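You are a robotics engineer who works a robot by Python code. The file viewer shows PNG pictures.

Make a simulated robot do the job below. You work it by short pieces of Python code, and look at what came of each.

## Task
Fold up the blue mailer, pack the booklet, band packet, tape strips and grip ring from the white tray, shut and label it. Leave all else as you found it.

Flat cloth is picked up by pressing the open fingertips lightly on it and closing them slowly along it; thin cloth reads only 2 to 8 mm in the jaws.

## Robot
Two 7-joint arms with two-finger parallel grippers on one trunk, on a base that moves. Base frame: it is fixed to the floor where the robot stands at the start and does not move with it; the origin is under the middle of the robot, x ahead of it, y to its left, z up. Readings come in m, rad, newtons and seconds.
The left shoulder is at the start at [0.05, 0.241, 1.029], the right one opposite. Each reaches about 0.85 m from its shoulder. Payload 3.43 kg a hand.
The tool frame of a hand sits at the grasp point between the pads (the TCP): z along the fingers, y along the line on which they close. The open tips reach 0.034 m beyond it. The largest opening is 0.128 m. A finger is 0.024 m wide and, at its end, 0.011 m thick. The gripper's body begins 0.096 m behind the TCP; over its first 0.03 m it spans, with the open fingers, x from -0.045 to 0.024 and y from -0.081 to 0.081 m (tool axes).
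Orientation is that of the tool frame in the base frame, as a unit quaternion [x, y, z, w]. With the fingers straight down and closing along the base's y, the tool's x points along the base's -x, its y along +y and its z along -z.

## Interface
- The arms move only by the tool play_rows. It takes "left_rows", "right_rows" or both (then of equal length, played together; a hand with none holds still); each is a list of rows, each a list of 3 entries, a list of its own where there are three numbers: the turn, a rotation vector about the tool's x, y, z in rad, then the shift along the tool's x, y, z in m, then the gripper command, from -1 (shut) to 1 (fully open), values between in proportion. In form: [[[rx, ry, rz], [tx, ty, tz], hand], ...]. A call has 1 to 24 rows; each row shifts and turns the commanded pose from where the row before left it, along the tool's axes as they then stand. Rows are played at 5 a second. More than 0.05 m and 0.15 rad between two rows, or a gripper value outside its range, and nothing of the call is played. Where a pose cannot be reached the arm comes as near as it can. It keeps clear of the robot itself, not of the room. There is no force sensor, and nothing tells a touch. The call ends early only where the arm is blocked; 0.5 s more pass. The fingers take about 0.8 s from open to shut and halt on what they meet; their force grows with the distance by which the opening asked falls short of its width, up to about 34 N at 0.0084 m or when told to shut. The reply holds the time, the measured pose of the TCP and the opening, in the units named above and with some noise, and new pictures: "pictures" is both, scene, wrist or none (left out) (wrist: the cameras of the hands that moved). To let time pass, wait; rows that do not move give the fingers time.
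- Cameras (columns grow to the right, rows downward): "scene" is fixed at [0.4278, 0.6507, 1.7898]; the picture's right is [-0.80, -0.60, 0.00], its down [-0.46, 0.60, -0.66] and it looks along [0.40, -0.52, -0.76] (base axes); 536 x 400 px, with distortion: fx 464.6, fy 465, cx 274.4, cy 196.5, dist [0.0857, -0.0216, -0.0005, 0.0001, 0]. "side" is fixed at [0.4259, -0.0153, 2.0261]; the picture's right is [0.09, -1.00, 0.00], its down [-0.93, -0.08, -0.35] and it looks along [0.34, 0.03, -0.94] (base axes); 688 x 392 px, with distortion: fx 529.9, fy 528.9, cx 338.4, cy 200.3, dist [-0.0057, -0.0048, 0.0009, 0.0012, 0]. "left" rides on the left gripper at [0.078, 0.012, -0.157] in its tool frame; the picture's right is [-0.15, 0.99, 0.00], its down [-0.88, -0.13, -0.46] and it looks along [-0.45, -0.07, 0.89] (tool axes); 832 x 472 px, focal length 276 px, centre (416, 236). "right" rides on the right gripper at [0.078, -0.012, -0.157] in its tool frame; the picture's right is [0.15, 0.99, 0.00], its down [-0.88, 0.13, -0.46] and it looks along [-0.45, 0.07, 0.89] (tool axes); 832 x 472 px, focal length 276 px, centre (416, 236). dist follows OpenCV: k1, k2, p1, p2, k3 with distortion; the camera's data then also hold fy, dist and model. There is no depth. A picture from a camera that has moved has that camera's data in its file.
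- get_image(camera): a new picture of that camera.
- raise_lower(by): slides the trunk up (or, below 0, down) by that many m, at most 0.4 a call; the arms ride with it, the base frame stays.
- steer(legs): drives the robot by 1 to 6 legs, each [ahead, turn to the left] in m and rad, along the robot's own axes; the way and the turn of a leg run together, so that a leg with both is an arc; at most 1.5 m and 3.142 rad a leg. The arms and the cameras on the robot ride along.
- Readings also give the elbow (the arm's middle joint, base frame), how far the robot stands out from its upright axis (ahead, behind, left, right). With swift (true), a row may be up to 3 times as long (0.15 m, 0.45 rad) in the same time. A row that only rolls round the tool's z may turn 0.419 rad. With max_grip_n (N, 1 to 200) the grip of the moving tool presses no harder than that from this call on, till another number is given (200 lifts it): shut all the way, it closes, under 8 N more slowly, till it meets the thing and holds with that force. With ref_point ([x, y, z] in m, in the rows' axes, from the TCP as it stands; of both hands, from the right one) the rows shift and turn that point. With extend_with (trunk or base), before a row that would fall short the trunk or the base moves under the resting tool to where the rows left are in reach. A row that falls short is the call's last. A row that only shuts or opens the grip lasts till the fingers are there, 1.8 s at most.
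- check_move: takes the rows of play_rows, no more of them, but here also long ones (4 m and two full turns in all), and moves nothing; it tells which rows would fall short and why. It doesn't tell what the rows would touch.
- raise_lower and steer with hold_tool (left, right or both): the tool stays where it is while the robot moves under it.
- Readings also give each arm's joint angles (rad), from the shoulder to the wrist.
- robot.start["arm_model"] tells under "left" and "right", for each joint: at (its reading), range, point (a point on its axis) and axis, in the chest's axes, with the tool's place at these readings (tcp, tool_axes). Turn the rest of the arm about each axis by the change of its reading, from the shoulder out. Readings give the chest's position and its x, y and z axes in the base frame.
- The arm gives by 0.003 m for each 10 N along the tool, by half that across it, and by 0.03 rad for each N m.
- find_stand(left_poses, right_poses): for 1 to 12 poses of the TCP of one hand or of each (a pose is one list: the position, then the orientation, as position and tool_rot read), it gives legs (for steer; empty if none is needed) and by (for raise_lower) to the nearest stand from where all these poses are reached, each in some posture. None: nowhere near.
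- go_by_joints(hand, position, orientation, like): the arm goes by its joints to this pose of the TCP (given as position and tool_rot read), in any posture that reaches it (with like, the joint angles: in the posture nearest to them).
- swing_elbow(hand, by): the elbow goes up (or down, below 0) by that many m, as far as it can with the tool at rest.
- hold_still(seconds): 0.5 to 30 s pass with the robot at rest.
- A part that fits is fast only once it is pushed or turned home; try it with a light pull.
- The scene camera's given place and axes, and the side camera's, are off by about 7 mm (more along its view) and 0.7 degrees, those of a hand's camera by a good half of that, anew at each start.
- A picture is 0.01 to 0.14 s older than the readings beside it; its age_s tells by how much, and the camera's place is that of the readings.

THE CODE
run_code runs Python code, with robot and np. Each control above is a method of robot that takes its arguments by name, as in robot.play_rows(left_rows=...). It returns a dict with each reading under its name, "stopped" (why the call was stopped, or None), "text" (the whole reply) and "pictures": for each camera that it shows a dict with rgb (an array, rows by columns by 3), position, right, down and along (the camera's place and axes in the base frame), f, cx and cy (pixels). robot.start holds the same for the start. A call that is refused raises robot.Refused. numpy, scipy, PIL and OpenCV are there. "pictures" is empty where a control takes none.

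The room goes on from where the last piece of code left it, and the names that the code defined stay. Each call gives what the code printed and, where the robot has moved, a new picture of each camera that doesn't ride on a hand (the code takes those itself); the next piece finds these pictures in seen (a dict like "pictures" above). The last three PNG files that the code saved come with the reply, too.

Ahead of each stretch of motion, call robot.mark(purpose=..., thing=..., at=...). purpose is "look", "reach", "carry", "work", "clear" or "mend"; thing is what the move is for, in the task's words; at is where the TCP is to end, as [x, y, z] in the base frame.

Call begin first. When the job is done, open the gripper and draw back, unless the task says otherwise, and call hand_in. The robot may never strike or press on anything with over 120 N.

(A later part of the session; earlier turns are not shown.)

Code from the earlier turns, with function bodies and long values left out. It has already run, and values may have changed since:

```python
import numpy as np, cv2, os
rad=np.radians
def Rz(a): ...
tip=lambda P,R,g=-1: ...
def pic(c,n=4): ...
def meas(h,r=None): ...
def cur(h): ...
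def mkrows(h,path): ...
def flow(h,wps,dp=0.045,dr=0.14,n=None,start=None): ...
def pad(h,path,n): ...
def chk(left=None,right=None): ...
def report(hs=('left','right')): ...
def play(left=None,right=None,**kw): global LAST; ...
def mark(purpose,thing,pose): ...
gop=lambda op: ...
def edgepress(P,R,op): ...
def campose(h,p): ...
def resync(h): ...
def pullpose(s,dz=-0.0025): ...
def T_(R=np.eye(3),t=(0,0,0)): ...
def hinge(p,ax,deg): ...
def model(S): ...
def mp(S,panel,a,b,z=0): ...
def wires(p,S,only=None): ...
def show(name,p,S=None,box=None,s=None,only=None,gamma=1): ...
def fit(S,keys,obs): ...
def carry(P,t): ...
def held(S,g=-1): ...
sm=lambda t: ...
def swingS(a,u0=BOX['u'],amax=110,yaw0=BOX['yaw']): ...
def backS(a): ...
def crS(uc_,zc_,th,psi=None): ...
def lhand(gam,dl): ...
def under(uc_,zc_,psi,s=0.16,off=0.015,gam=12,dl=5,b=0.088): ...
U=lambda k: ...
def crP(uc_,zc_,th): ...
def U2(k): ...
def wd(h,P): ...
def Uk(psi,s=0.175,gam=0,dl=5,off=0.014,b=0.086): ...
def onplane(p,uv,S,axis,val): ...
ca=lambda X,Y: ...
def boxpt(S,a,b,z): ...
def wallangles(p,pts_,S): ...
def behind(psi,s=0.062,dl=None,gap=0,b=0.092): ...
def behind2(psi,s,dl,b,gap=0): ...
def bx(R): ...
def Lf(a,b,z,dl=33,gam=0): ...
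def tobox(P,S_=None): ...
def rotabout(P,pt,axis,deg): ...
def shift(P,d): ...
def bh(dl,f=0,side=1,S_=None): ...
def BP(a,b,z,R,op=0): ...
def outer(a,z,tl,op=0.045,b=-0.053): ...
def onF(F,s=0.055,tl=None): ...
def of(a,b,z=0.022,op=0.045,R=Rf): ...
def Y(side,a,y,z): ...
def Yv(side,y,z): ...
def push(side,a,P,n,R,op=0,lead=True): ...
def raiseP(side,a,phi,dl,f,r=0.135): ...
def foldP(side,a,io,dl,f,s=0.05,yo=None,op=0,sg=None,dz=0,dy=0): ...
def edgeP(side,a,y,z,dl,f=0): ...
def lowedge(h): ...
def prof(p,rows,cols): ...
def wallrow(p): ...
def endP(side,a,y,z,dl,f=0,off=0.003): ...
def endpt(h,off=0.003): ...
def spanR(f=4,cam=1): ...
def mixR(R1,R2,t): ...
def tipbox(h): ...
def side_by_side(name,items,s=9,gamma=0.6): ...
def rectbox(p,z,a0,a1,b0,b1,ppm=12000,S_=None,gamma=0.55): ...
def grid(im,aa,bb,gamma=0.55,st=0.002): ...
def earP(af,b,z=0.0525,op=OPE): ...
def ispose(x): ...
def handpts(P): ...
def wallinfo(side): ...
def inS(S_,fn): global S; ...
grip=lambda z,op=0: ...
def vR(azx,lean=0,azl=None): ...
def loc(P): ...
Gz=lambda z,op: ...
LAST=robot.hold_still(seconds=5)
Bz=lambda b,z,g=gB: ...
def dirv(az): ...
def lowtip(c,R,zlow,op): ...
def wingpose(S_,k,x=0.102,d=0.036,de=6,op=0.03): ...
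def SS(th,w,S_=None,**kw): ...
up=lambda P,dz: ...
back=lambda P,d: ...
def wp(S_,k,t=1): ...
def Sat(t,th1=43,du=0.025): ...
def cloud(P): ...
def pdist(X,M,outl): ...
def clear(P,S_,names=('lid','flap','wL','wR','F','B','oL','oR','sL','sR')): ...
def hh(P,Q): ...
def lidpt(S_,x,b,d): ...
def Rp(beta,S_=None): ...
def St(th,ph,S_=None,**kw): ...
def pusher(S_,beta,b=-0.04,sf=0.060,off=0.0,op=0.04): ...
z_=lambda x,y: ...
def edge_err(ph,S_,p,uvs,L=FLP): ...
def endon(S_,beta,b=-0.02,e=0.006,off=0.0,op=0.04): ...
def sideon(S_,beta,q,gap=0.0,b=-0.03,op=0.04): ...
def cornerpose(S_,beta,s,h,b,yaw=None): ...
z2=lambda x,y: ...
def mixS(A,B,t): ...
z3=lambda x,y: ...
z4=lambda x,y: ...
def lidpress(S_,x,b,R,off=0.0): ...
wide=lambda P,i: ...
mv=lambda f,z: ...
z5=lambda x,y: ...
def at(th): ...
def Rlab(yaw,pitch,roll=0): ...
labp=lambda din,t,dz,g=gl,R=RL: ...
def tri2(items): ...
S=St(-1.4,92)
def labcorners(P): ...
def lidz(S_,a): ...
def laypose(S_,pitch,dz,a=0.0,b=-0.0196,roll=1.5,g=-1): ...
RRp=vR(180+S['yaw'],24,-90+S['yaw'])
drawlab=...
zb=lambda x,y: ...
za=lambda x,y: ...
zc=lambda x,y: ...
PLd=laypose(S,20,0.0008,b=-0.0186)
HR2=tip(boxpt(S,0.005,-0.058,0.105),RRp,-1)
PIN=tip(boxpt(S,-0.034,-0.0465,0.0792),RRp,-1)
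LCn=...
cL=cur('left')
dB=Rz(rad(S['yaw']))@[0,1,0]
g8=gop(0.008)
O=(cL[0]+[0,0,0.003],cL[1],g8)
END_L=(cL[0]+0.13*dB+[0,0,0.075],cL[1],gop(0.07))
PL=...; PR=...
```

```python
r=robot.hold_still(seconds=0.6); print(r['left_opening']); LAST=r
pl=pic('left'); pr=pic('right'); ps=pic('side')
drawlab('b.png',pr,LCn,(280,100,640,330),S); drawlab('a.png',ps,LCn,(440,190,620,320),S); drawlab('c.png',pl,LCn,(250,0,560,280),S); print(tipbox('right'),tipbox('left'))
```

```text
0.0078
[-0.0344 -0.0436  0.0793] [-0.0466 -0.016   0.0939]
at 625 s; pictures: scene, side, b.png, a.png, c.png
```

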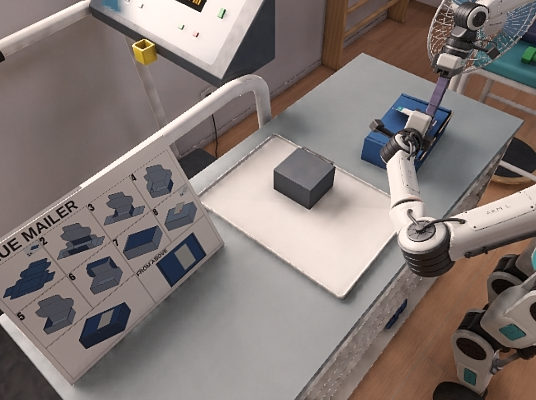

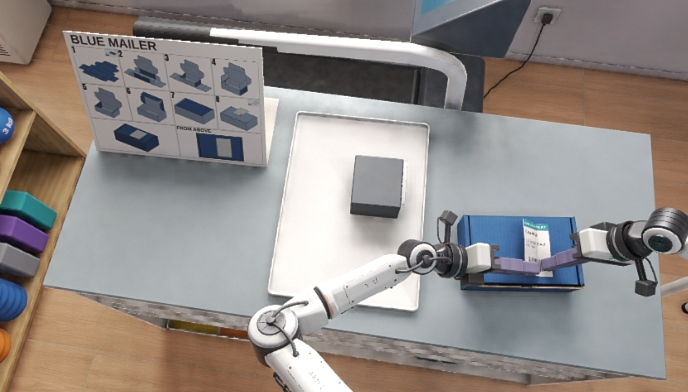

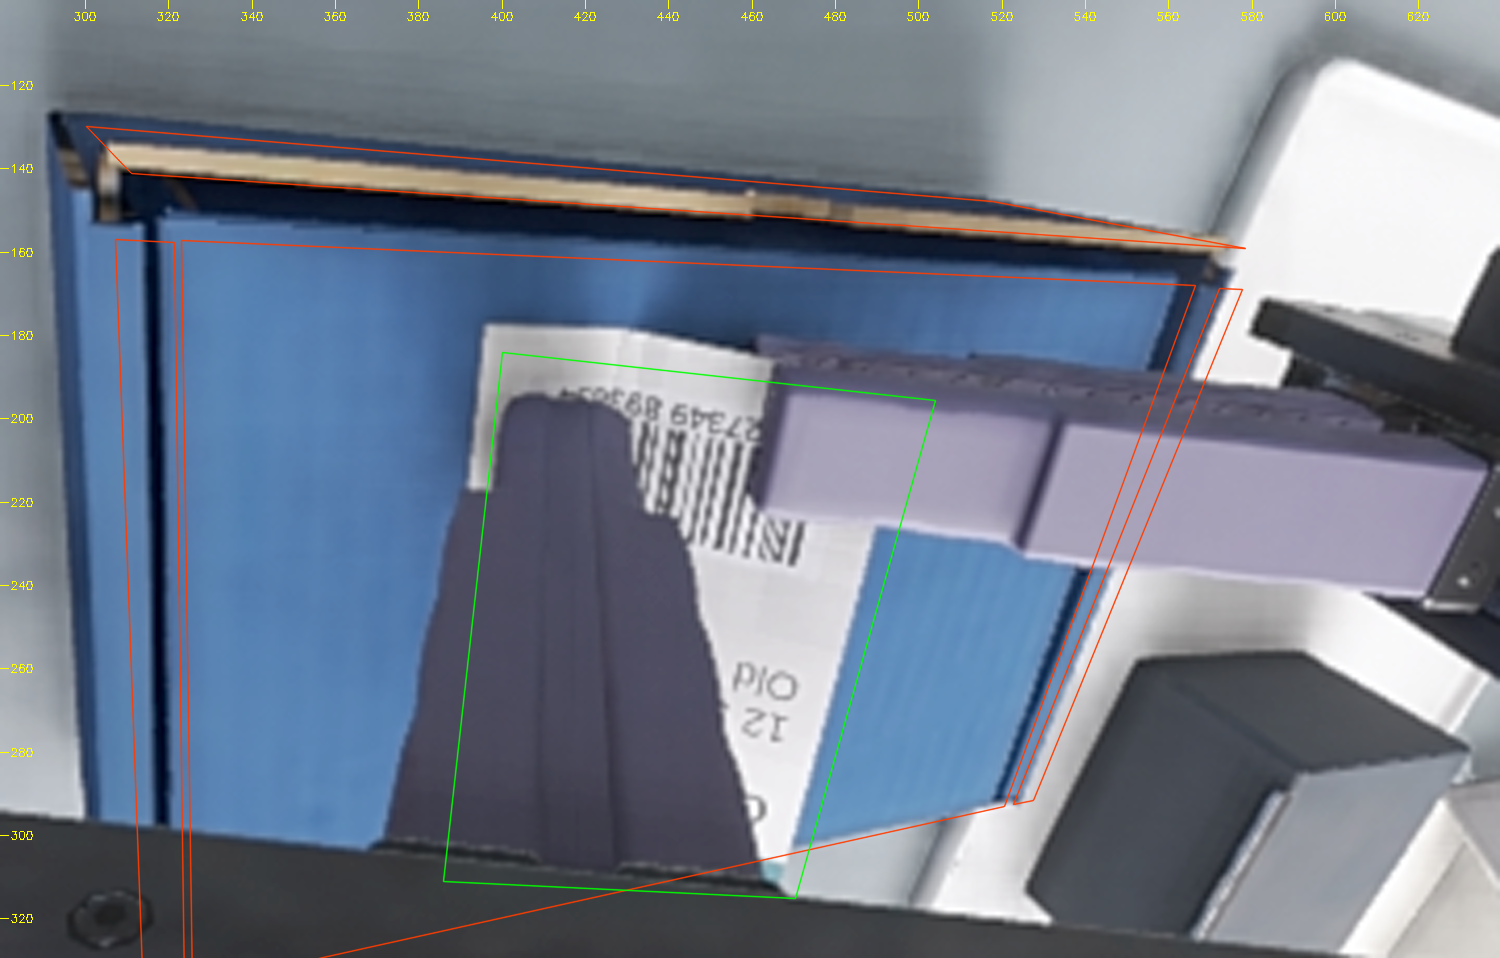

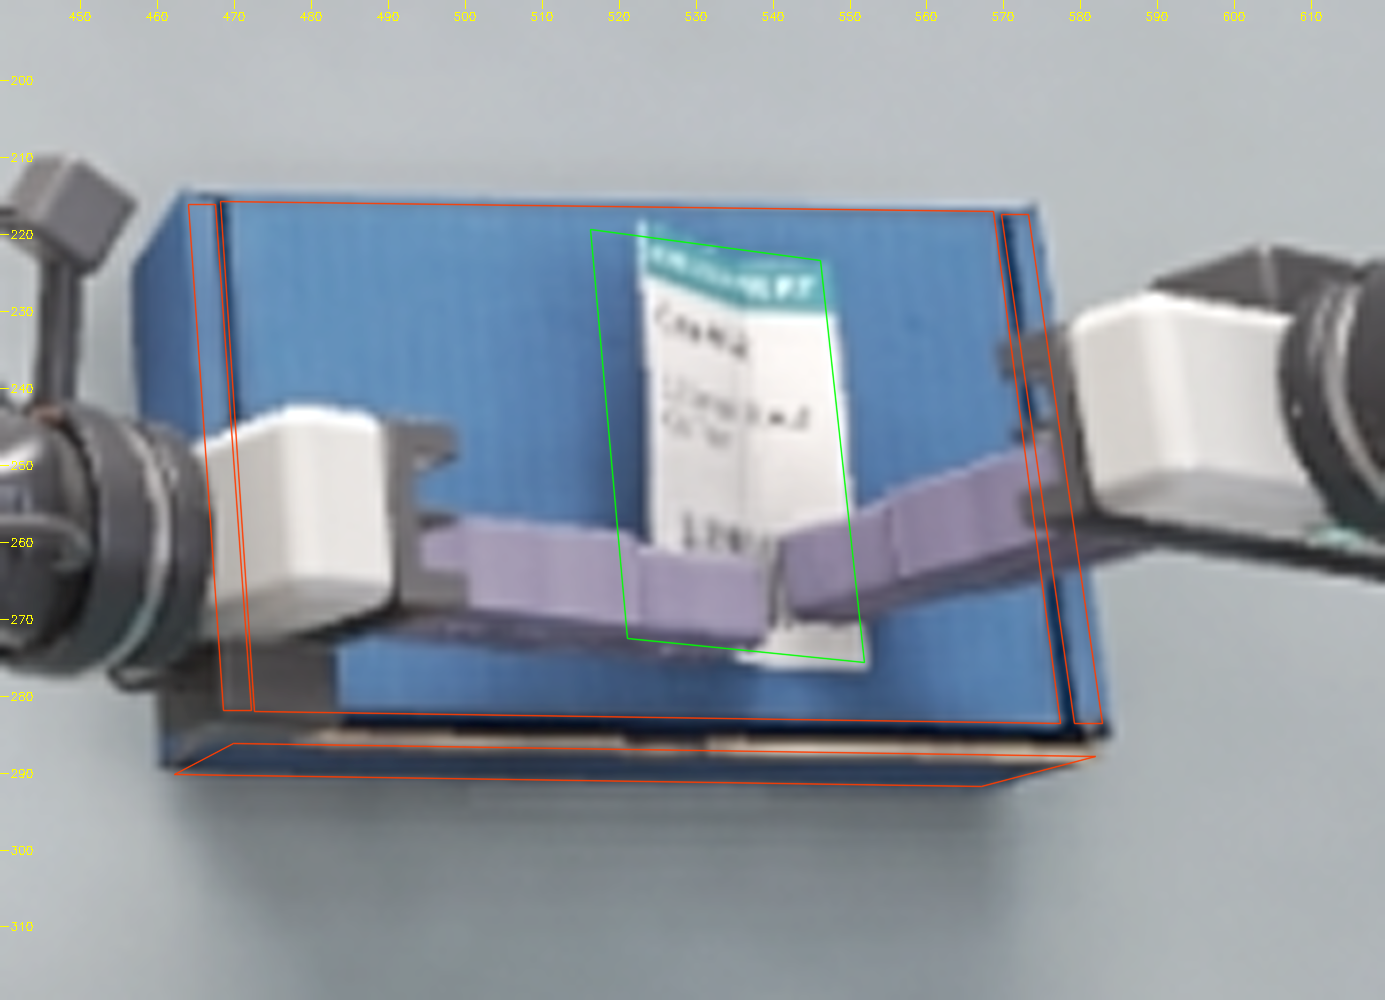

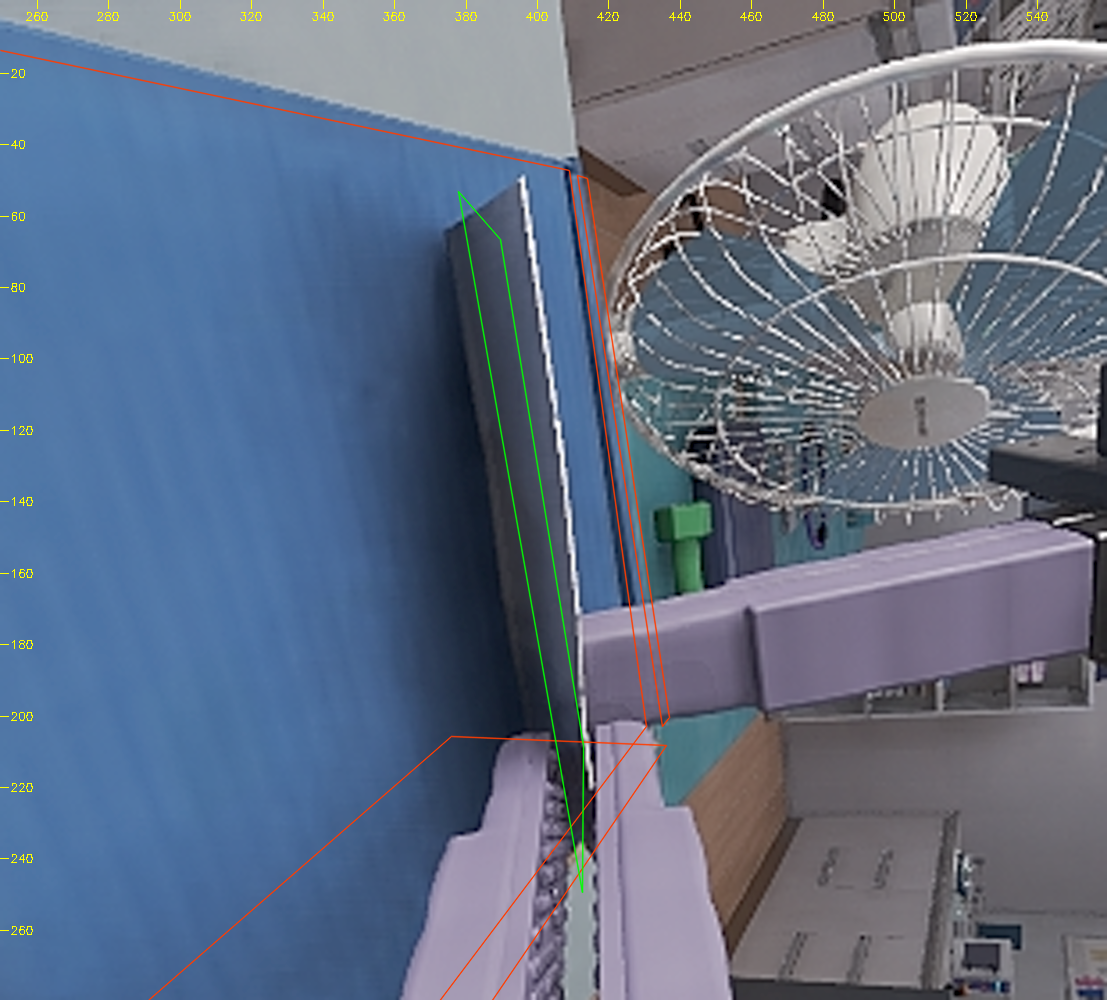

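```python
PL=[shift(O,d*dB+[0,0,z]) for d,z in ((0.008,0.001),(0.018,0.001),(0.03,0.001),(0.045,0.002),(0.065,0.009))]
PL+=flow('left',[(cL[0]+0.095*dB+[0,0,0.04],cL[1],g8),END_L],dp=0.03,start=PL[-1])
if chk(left=PL):
    play(left=PL)
    pl=pic('left'); pr=pic('right'); ps=pic('side')
    TG=np.array([boxpt(S,a,-0.0196+b,lidz(S,a)) for a,b in ((-0.0566,0.0382),(-0.0566,-0.0382),(0.0566,-0.0382),(0.0566,0.0382))])
    drawlab('b.png',pr,TG,(280,100,640,330),S); drawlab('a.png',ps,TG,(440,190,620,320),S); drawlab('c.png',pl,TG,(200,20,480,260),S); print(tipbox('right'))
```

```text
check(9 rows): every row is in reach
NOTE None ["left joints allow a turn about the tool's z of: [3.491, -3.491]"]
t 627.6 chest [-0.2778  0.3195  0.3573]
left tcp [0.145  0.467  0.1806] tip [0.1491 0.4354 0.1688] err mm [0.2 0.9 2. ] rot [ 0.005 -0.002 -0.004] open 0.0707 q [0.929, 1.216, -1.119, 1.922, -0.667, 0.831, 0.204]
[-0.0344 -0.0439  0.0793]
at 628 s; pictures: scene, side, b.png, a.png, c.png
```

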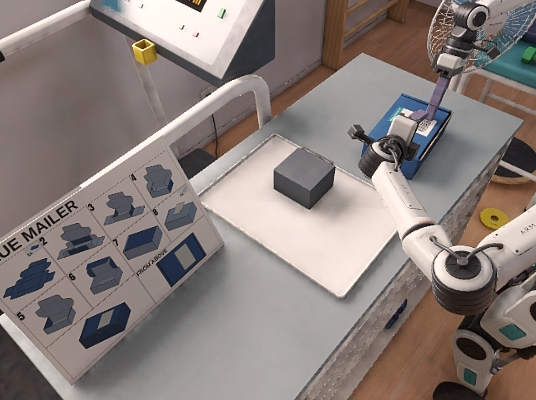

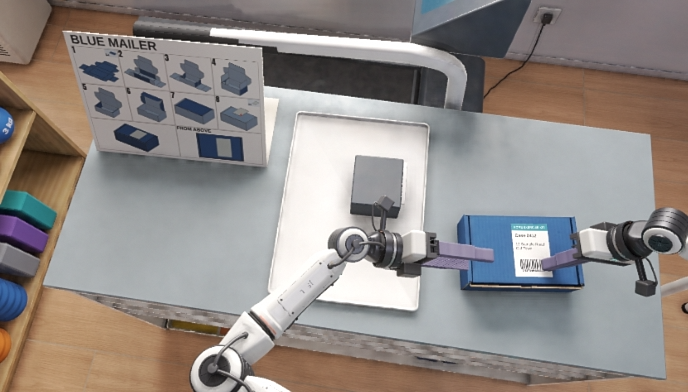

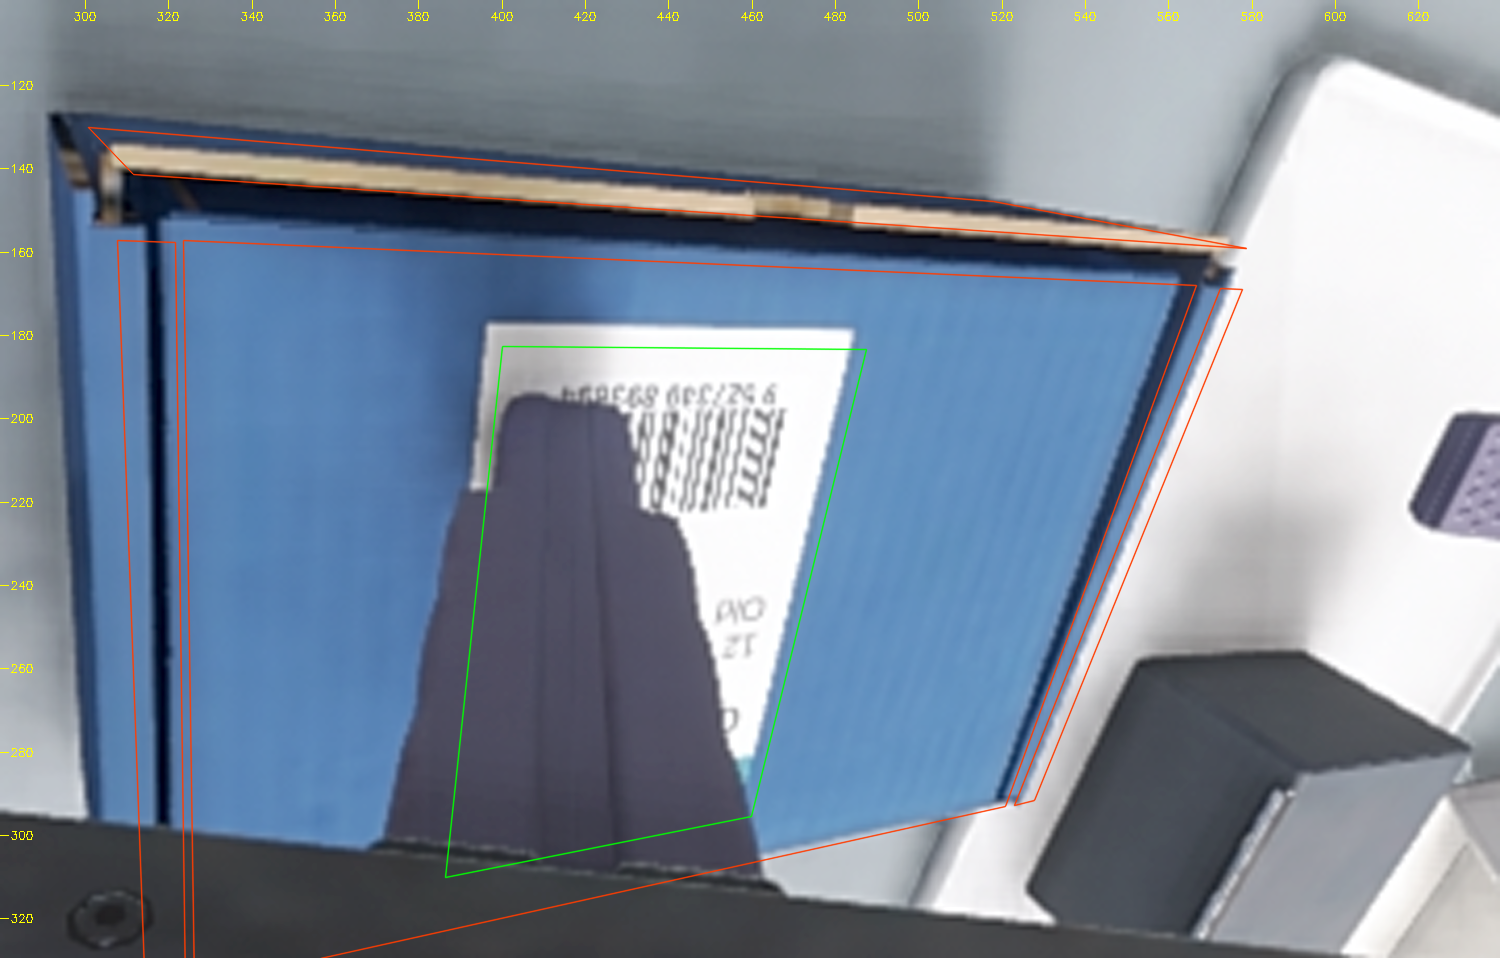

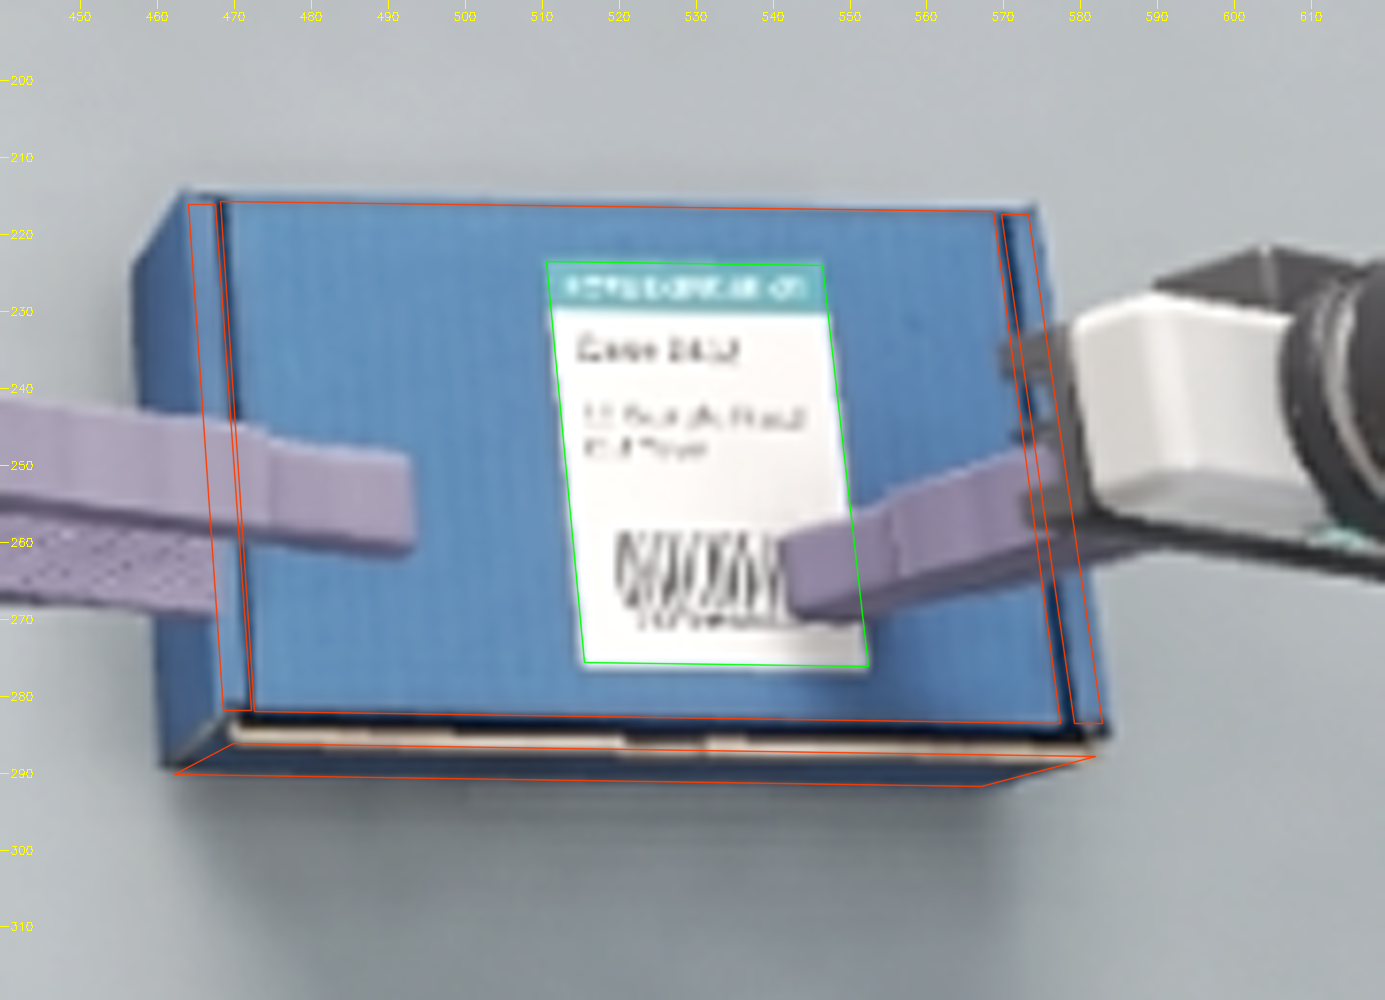

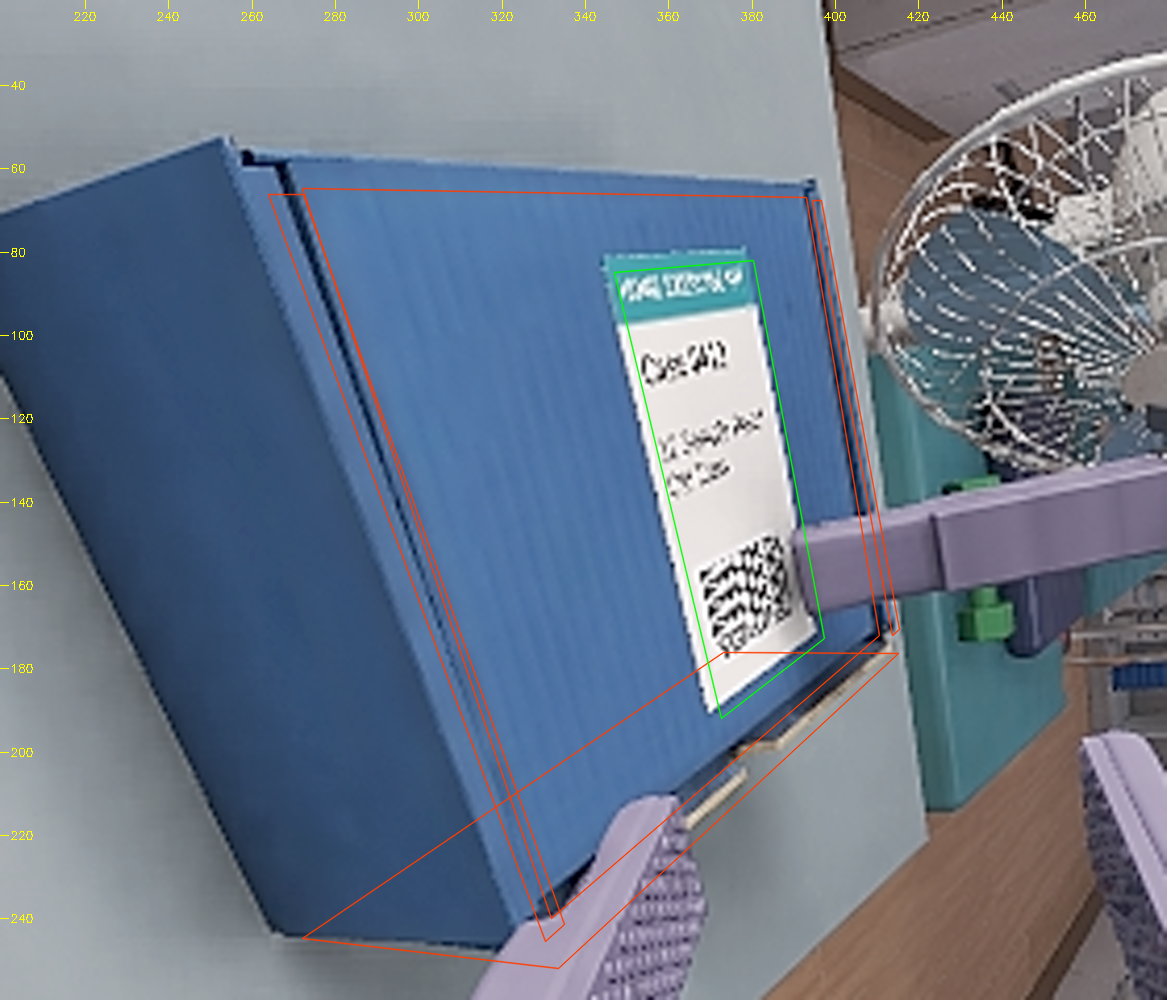

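```python
Rpr=vR(180+S['yaw'],2)
def pz(a,dz,op): return tip(boxpt(S,a-0.0005,-0.0196-0.002,0.0791-(0.073-a)*0.0367+0.0005+dz),Rpr,gop(op))
cR=cur('right'); op=0.04
P0=flow('right',[(cR[0]+[0,0,0.012],cR[1],gop(op)),pz(-0.038,0.016,op)],dp=0.03,dr=0.11); P0=[(p[0],p[1],gop(op)) for p in P0]
print([hh(p,cur('left')) for p in P0],[clear(p,S,('lid',)) for p in P0])
```

```text
[122, 107, 88, 66, 41] ['lid 4', 'lid 7', 'lid 9', 'lid 12', 'lid 15']
at 628 s; pictures: none, as the robot has not moved
```

```python
P0=flow('right',[(cR[0]+[0,0,0.018],mixR(cR[1],Rpr,0.15),gop(op)),pz(-0.038,0.016,op)],dp=0.03,dr=0.11); P0=[(p[0],p[1],gop(op)) for p in P0]
P1=[pz(-0.038,0.006,op),pz(-0.038,0.0,op),pz(-0.038,-0.0035,op)]
if chk(right=P0+P1):
    mark('work','label',P1[-1]); play(right=P0+P1,max_grip_n=200)
    print(tipbox('right'))
    pl=pic('left'); pr=pic('right')
    drawlab('b.png',pr,TG,(260,100,620,330),S); drawlab('c.png',pl,TG,(200,20,480,260),None)
```

```text
check(7 rows): every row is in reach
NOTE None ["right joints allow a turn about the tool's z of: [2.094, -4.189]"]
t 629.3 chest [-0.2782  0.3193  0.3569]
right tcp [0.1745 0.3021 0.1091] tip [0.1757 0.3023 0.0751] err mm [-0.3  1.9  3.1] rot [ 0.003 -0.001 -0.   ] open 0.0401 q [1.89, 0.237, -2.002, 1.641, 1.843, -1.197, 1.187]
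[-0.0385 -0.0195  0.0751]
at 629 s; pictures: scene, side, b.png, c.png
```

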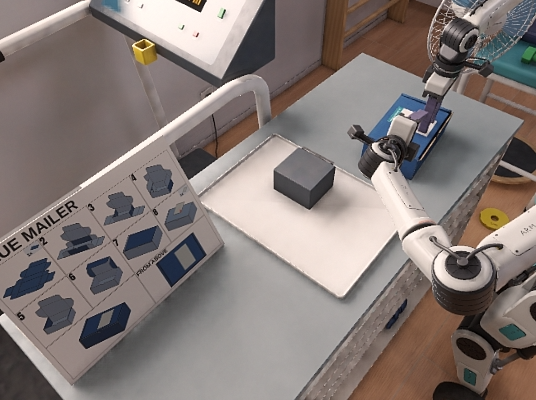

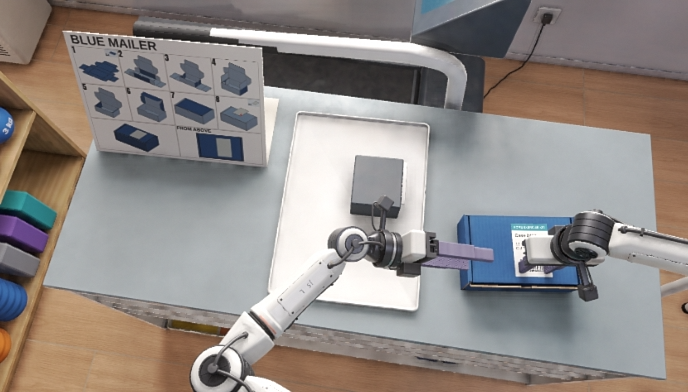

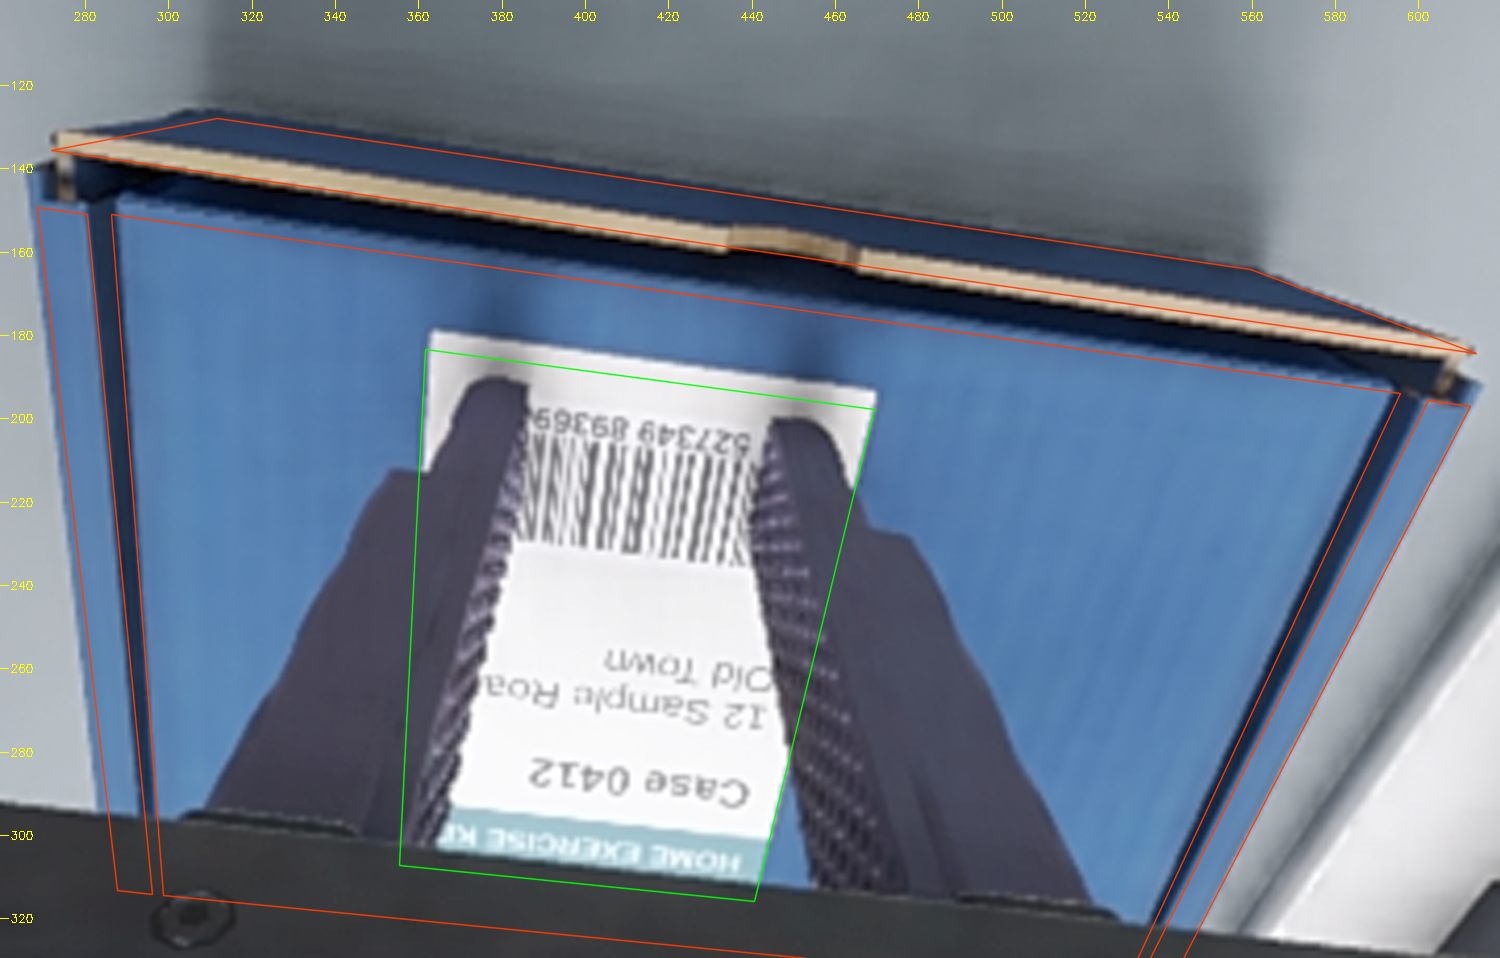

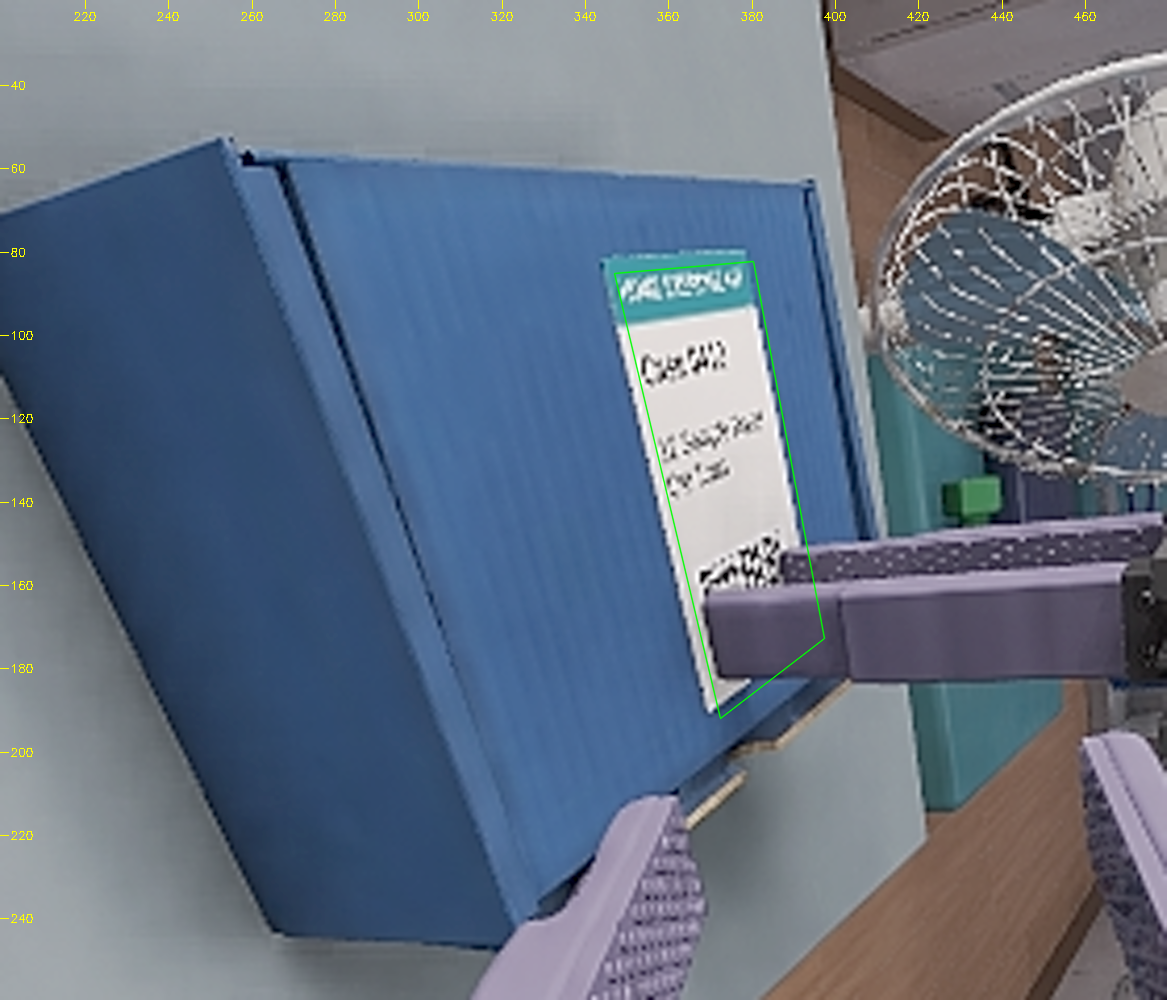

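```python
def hop(a0,a1_,op0,op1,wait=0):
    return [pz(a0,0.007,op1),pz((a0+a1_)/2,0.011,op1)]+[pz(a1_*0.85+a0*0.15,0.010,op1)]*wait+[pz(a1_,0.006,op1),pz(a1_,0.0,op1),pz(a1_,-0.0038,op1)]
steps=[hop(-0.038,0.0,op,op),hop(0.0,0.038,op,op),hop(0.038,0.019,op,0.0,wait=2),hop(0.019,-0.019,0,0.0)]
print([hh(s[-1],cur('left')) for s in steps])
for s in steps:
    mark('work','label',s[-1]); ok=play(right=s); print(tipbox('right'))
    if not ok: break
pl=pic('left'); pr=pic('right')
drawlab('b.png',pr,TG,(260,80,620,330),None); drawlab('c.png',pl,TG,(200,20,480,260),None)
```

```text
[41, 61, 48, 40]
NOTE None ["right joints allow a turn about the tool's z of: [2.269, -4.014]"]
t 630.5 chest [-0.2773  0.32    0.3566]
right tcp [0.2127 0.3076 0.1111] tip [0.2138 0.308  0.0771] err mm [0.1 2.6 4. ] rot [ 0.007  0.002 -0.   ] open 0.0397 q [1.838, 0.194, -1.974, 1.454, 1.859, -1.246, 1.061]
[-0.0001 -0.0188  0.0771]
NOTE None ["right joints allow a turn about the tool's z of: [2.269, -3.84]"]
t 631.7 chest [-0.277   0.3199  0.3565]
right tcp [0.2509 0.3111 0.1121] tip [0.252  0.3115 0.0781] err mm [0.7 1.1 3.6] rot [ 0.007  0.002 -0.   ] open 0.04 q [1.801, 0.134, -1.97, 1.255, 1.89, -1.281, 0.93]
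[ 0.0383 -0.0204  0.0781]
NOTE None ["right joints allow a turn about the tool's z of: [2.094, -4.014]"]
t 633.4 chest [-0.2775  0.3198  0.3566]
right tcp [0.2303 0.3094 0.111 ] tip [0.2314 0.3098 0.077 ] err mm [-1.1  1.9  3.2] rot [ 0.005  0.001 -0.   ] open 0.0 q [1.817, 0.169, -1.965, 1.365, 1.866, -1.269, 1.004]
[ 0.0176 -0.0194  0.077 ]
NOTE None ["right joints allow a turn about the tool's z of: [2.269, -4.014]"]
t 634.7 chest [-0.2778  0.3196  0.3562]
right tcp [0.1942 0.3056 0.1098] tip [0.1954 0.3059 0.0758] err mm [0.5 3.  3.4] rot [ 0.005 -0.001 -0.   ] open 0.0 q [1.861, 0.216, -1.983, 1.545, 1.848, -1.227, 1.124]
[-0.0186 -0.0185  0.0758]
at 635 s; pictures: scene, side, b.png, c.png
```

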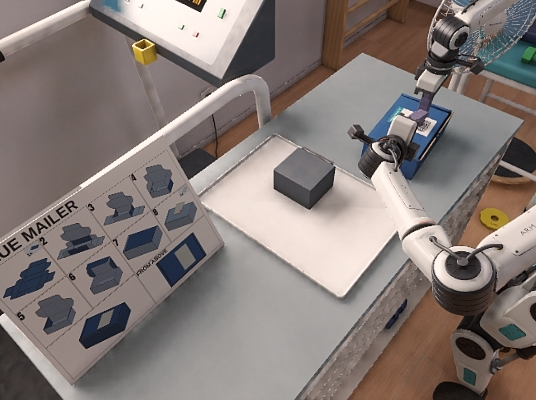

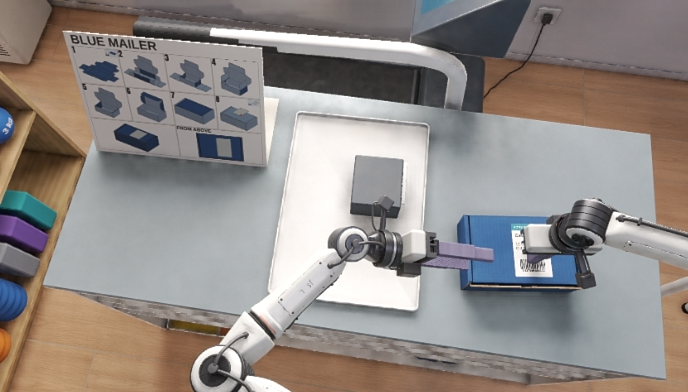

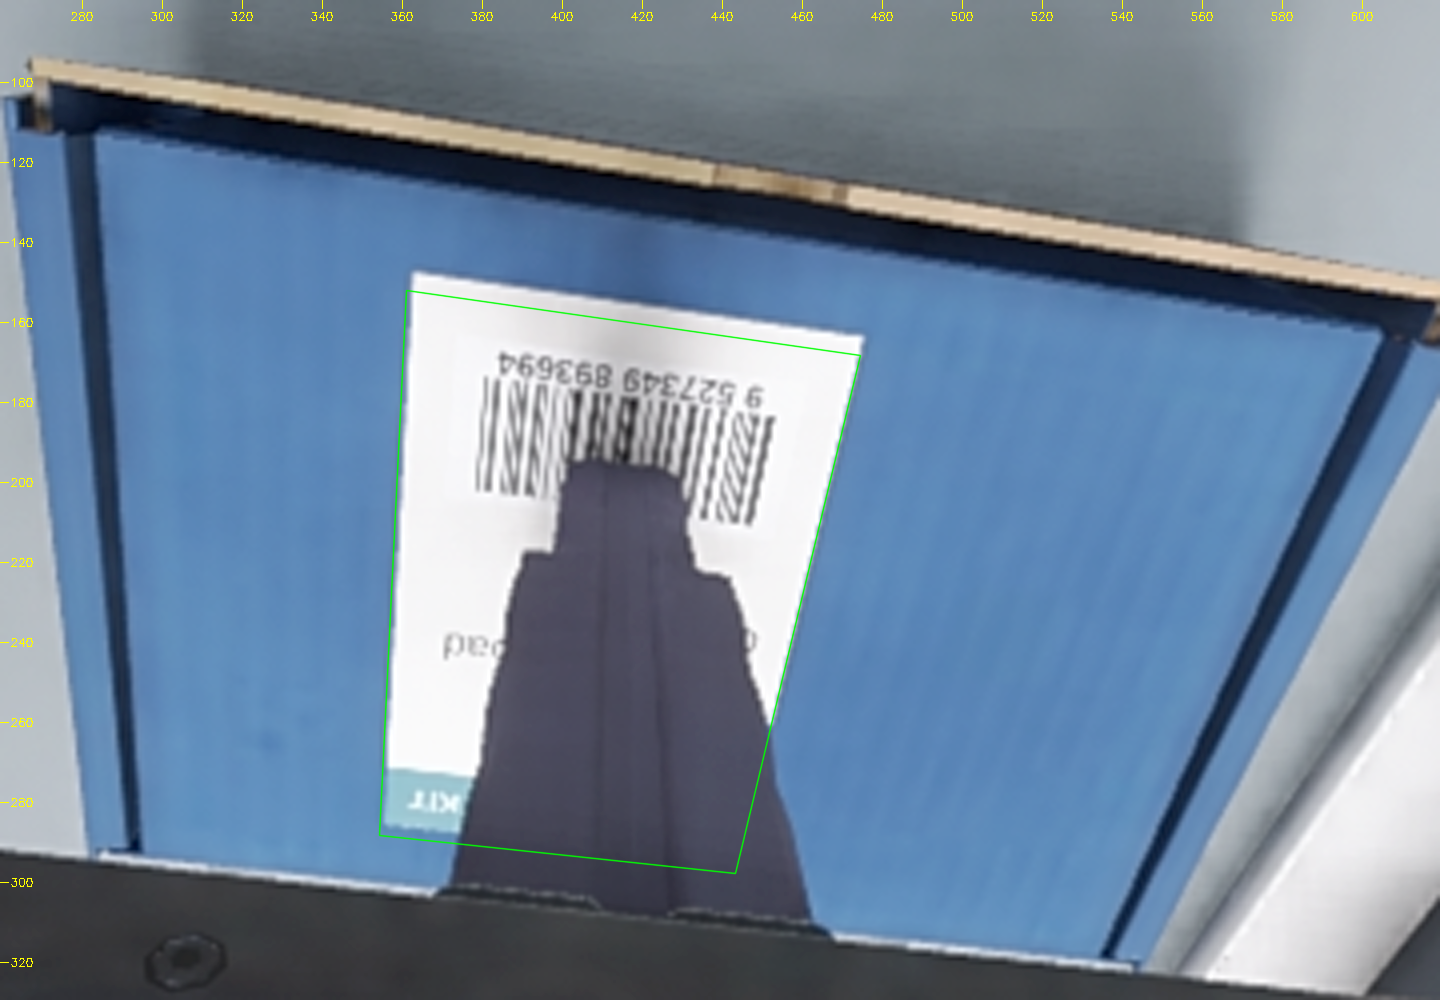

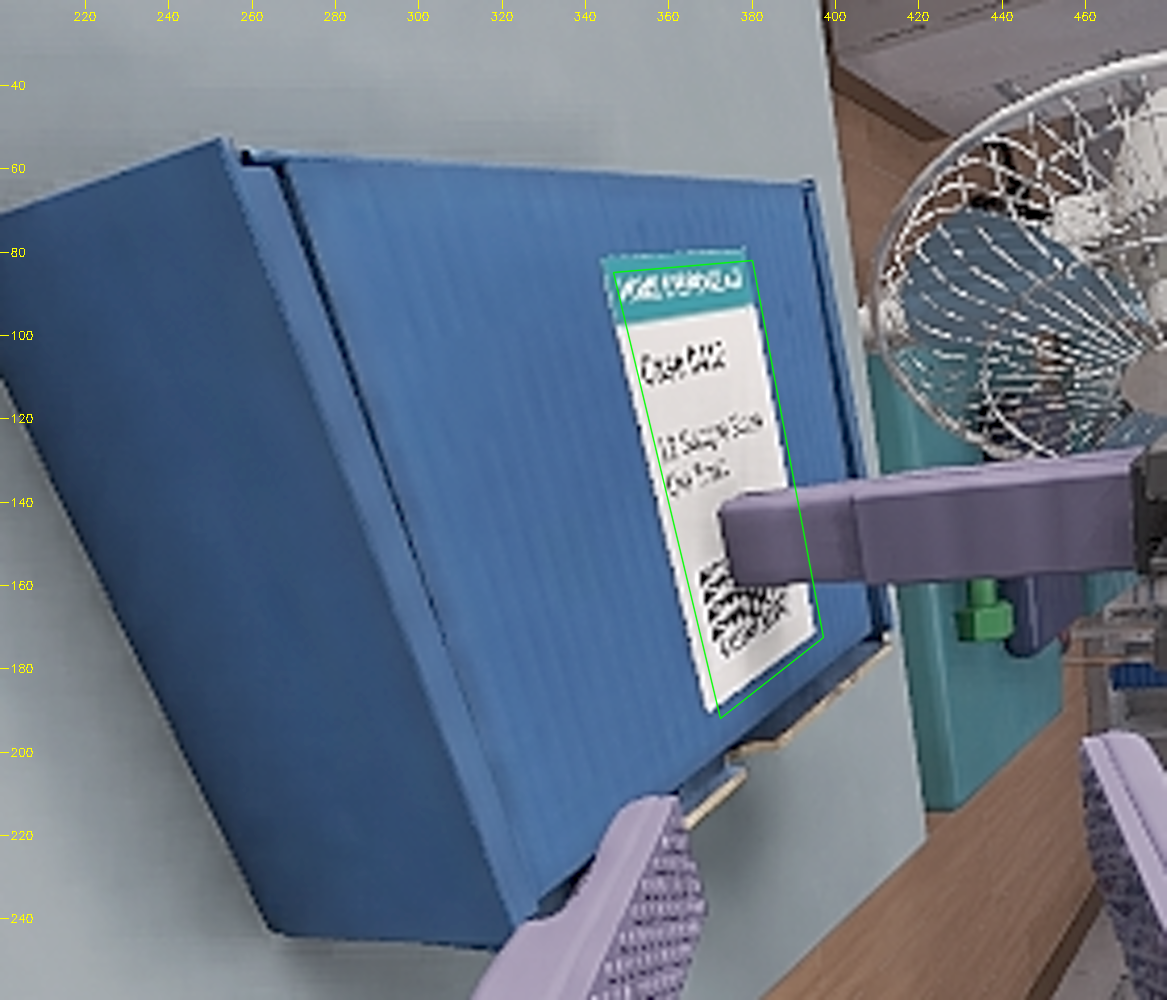

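```python
cR=cur('right'); cL=cur('left')
ER=tip([0.15,0.17,0.20],vR(180+S['yaw'],10),1)
PR=flow('right',[(cR[0]+[0,0,0.04],cR[1],gop(0.03)),tip([0.175,0.25,0.175],mixR(cR[1],ER[1],0.6),1),ER],dp=0.035)
EL=(cL[0]+0.07*dB+[0,0,0.035],cL[1],1)
PL=flow('left',[EL],n=len(PR))
print([hh(a,b) for a,b in zip(PL,PR)],[clear(p,S) for p in PR],[clear(p,S) for p in PL])
if chk(left=PL,right=PR):
    mark('clear','blue mailer',ER); play(left=PL,right=PR)
    pl0=pic('left'); pr0=pic('right')
    r=robot.hold_still(seconds=20); LAST=r
    pl=pic('left'); pr=pic('right'); ps=pic('side',8)
    side_by_side('c.png',[(pl0,(200,40,420,220)),(pl,(200,40,420,220))],s=3.3,gamma=0.8)
    drawlab('a.png',ps,TG,(440,190,620,320),None); show('b.png',pr,None,box=(330,0,720,260),gamma=0.8)
    print(r['left_opening'],r['right_opening'])
```

```text
[50, 72, 101, 123, 154, 189, 226] ['lid 26', 'lid 56', 'sR 75', 'oR 92', 'F 106', 'F 115', 'F 120'] ['sL 51', 'sL 58', 'sL 66', 'sL 76', 'sL 85', 'sL 95', 'sL 106']
check(7 rows): every row is in reach
NOTE None ["left joints allow a turn about the tool's z of: [3.491, -2.967]", "right joints allow a turn about the tool's z of: [2.094, -4.189]"]
t 636.6 chest [-0.2754  0.3199  0.3578]
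left tcp [0.1354 0.5356 0.2141] tip [0.1397 0.504  0.2023] err mm [-0.3  0.1  0.5] rot [ 0.008 -0.006  0.001] open 0.1279 q [0.922, 1.375, -1.037, 1.873, -0.524, 1.009, 0.12]
right tcp [0.146  0.1715 0.2307] tip [0.1519 0.1725 0.1972] err mm [ 1.9  2.3 -2.8] rot [ 0.004 -0.002  0.004] open 0.128 q [2.197, 0.737, -1.936, 2.047, 1.852, -1.36, 1.115]
0.1279 0.128
at 657 s; pictures: scene, side, c.png, a.png, b.png
```

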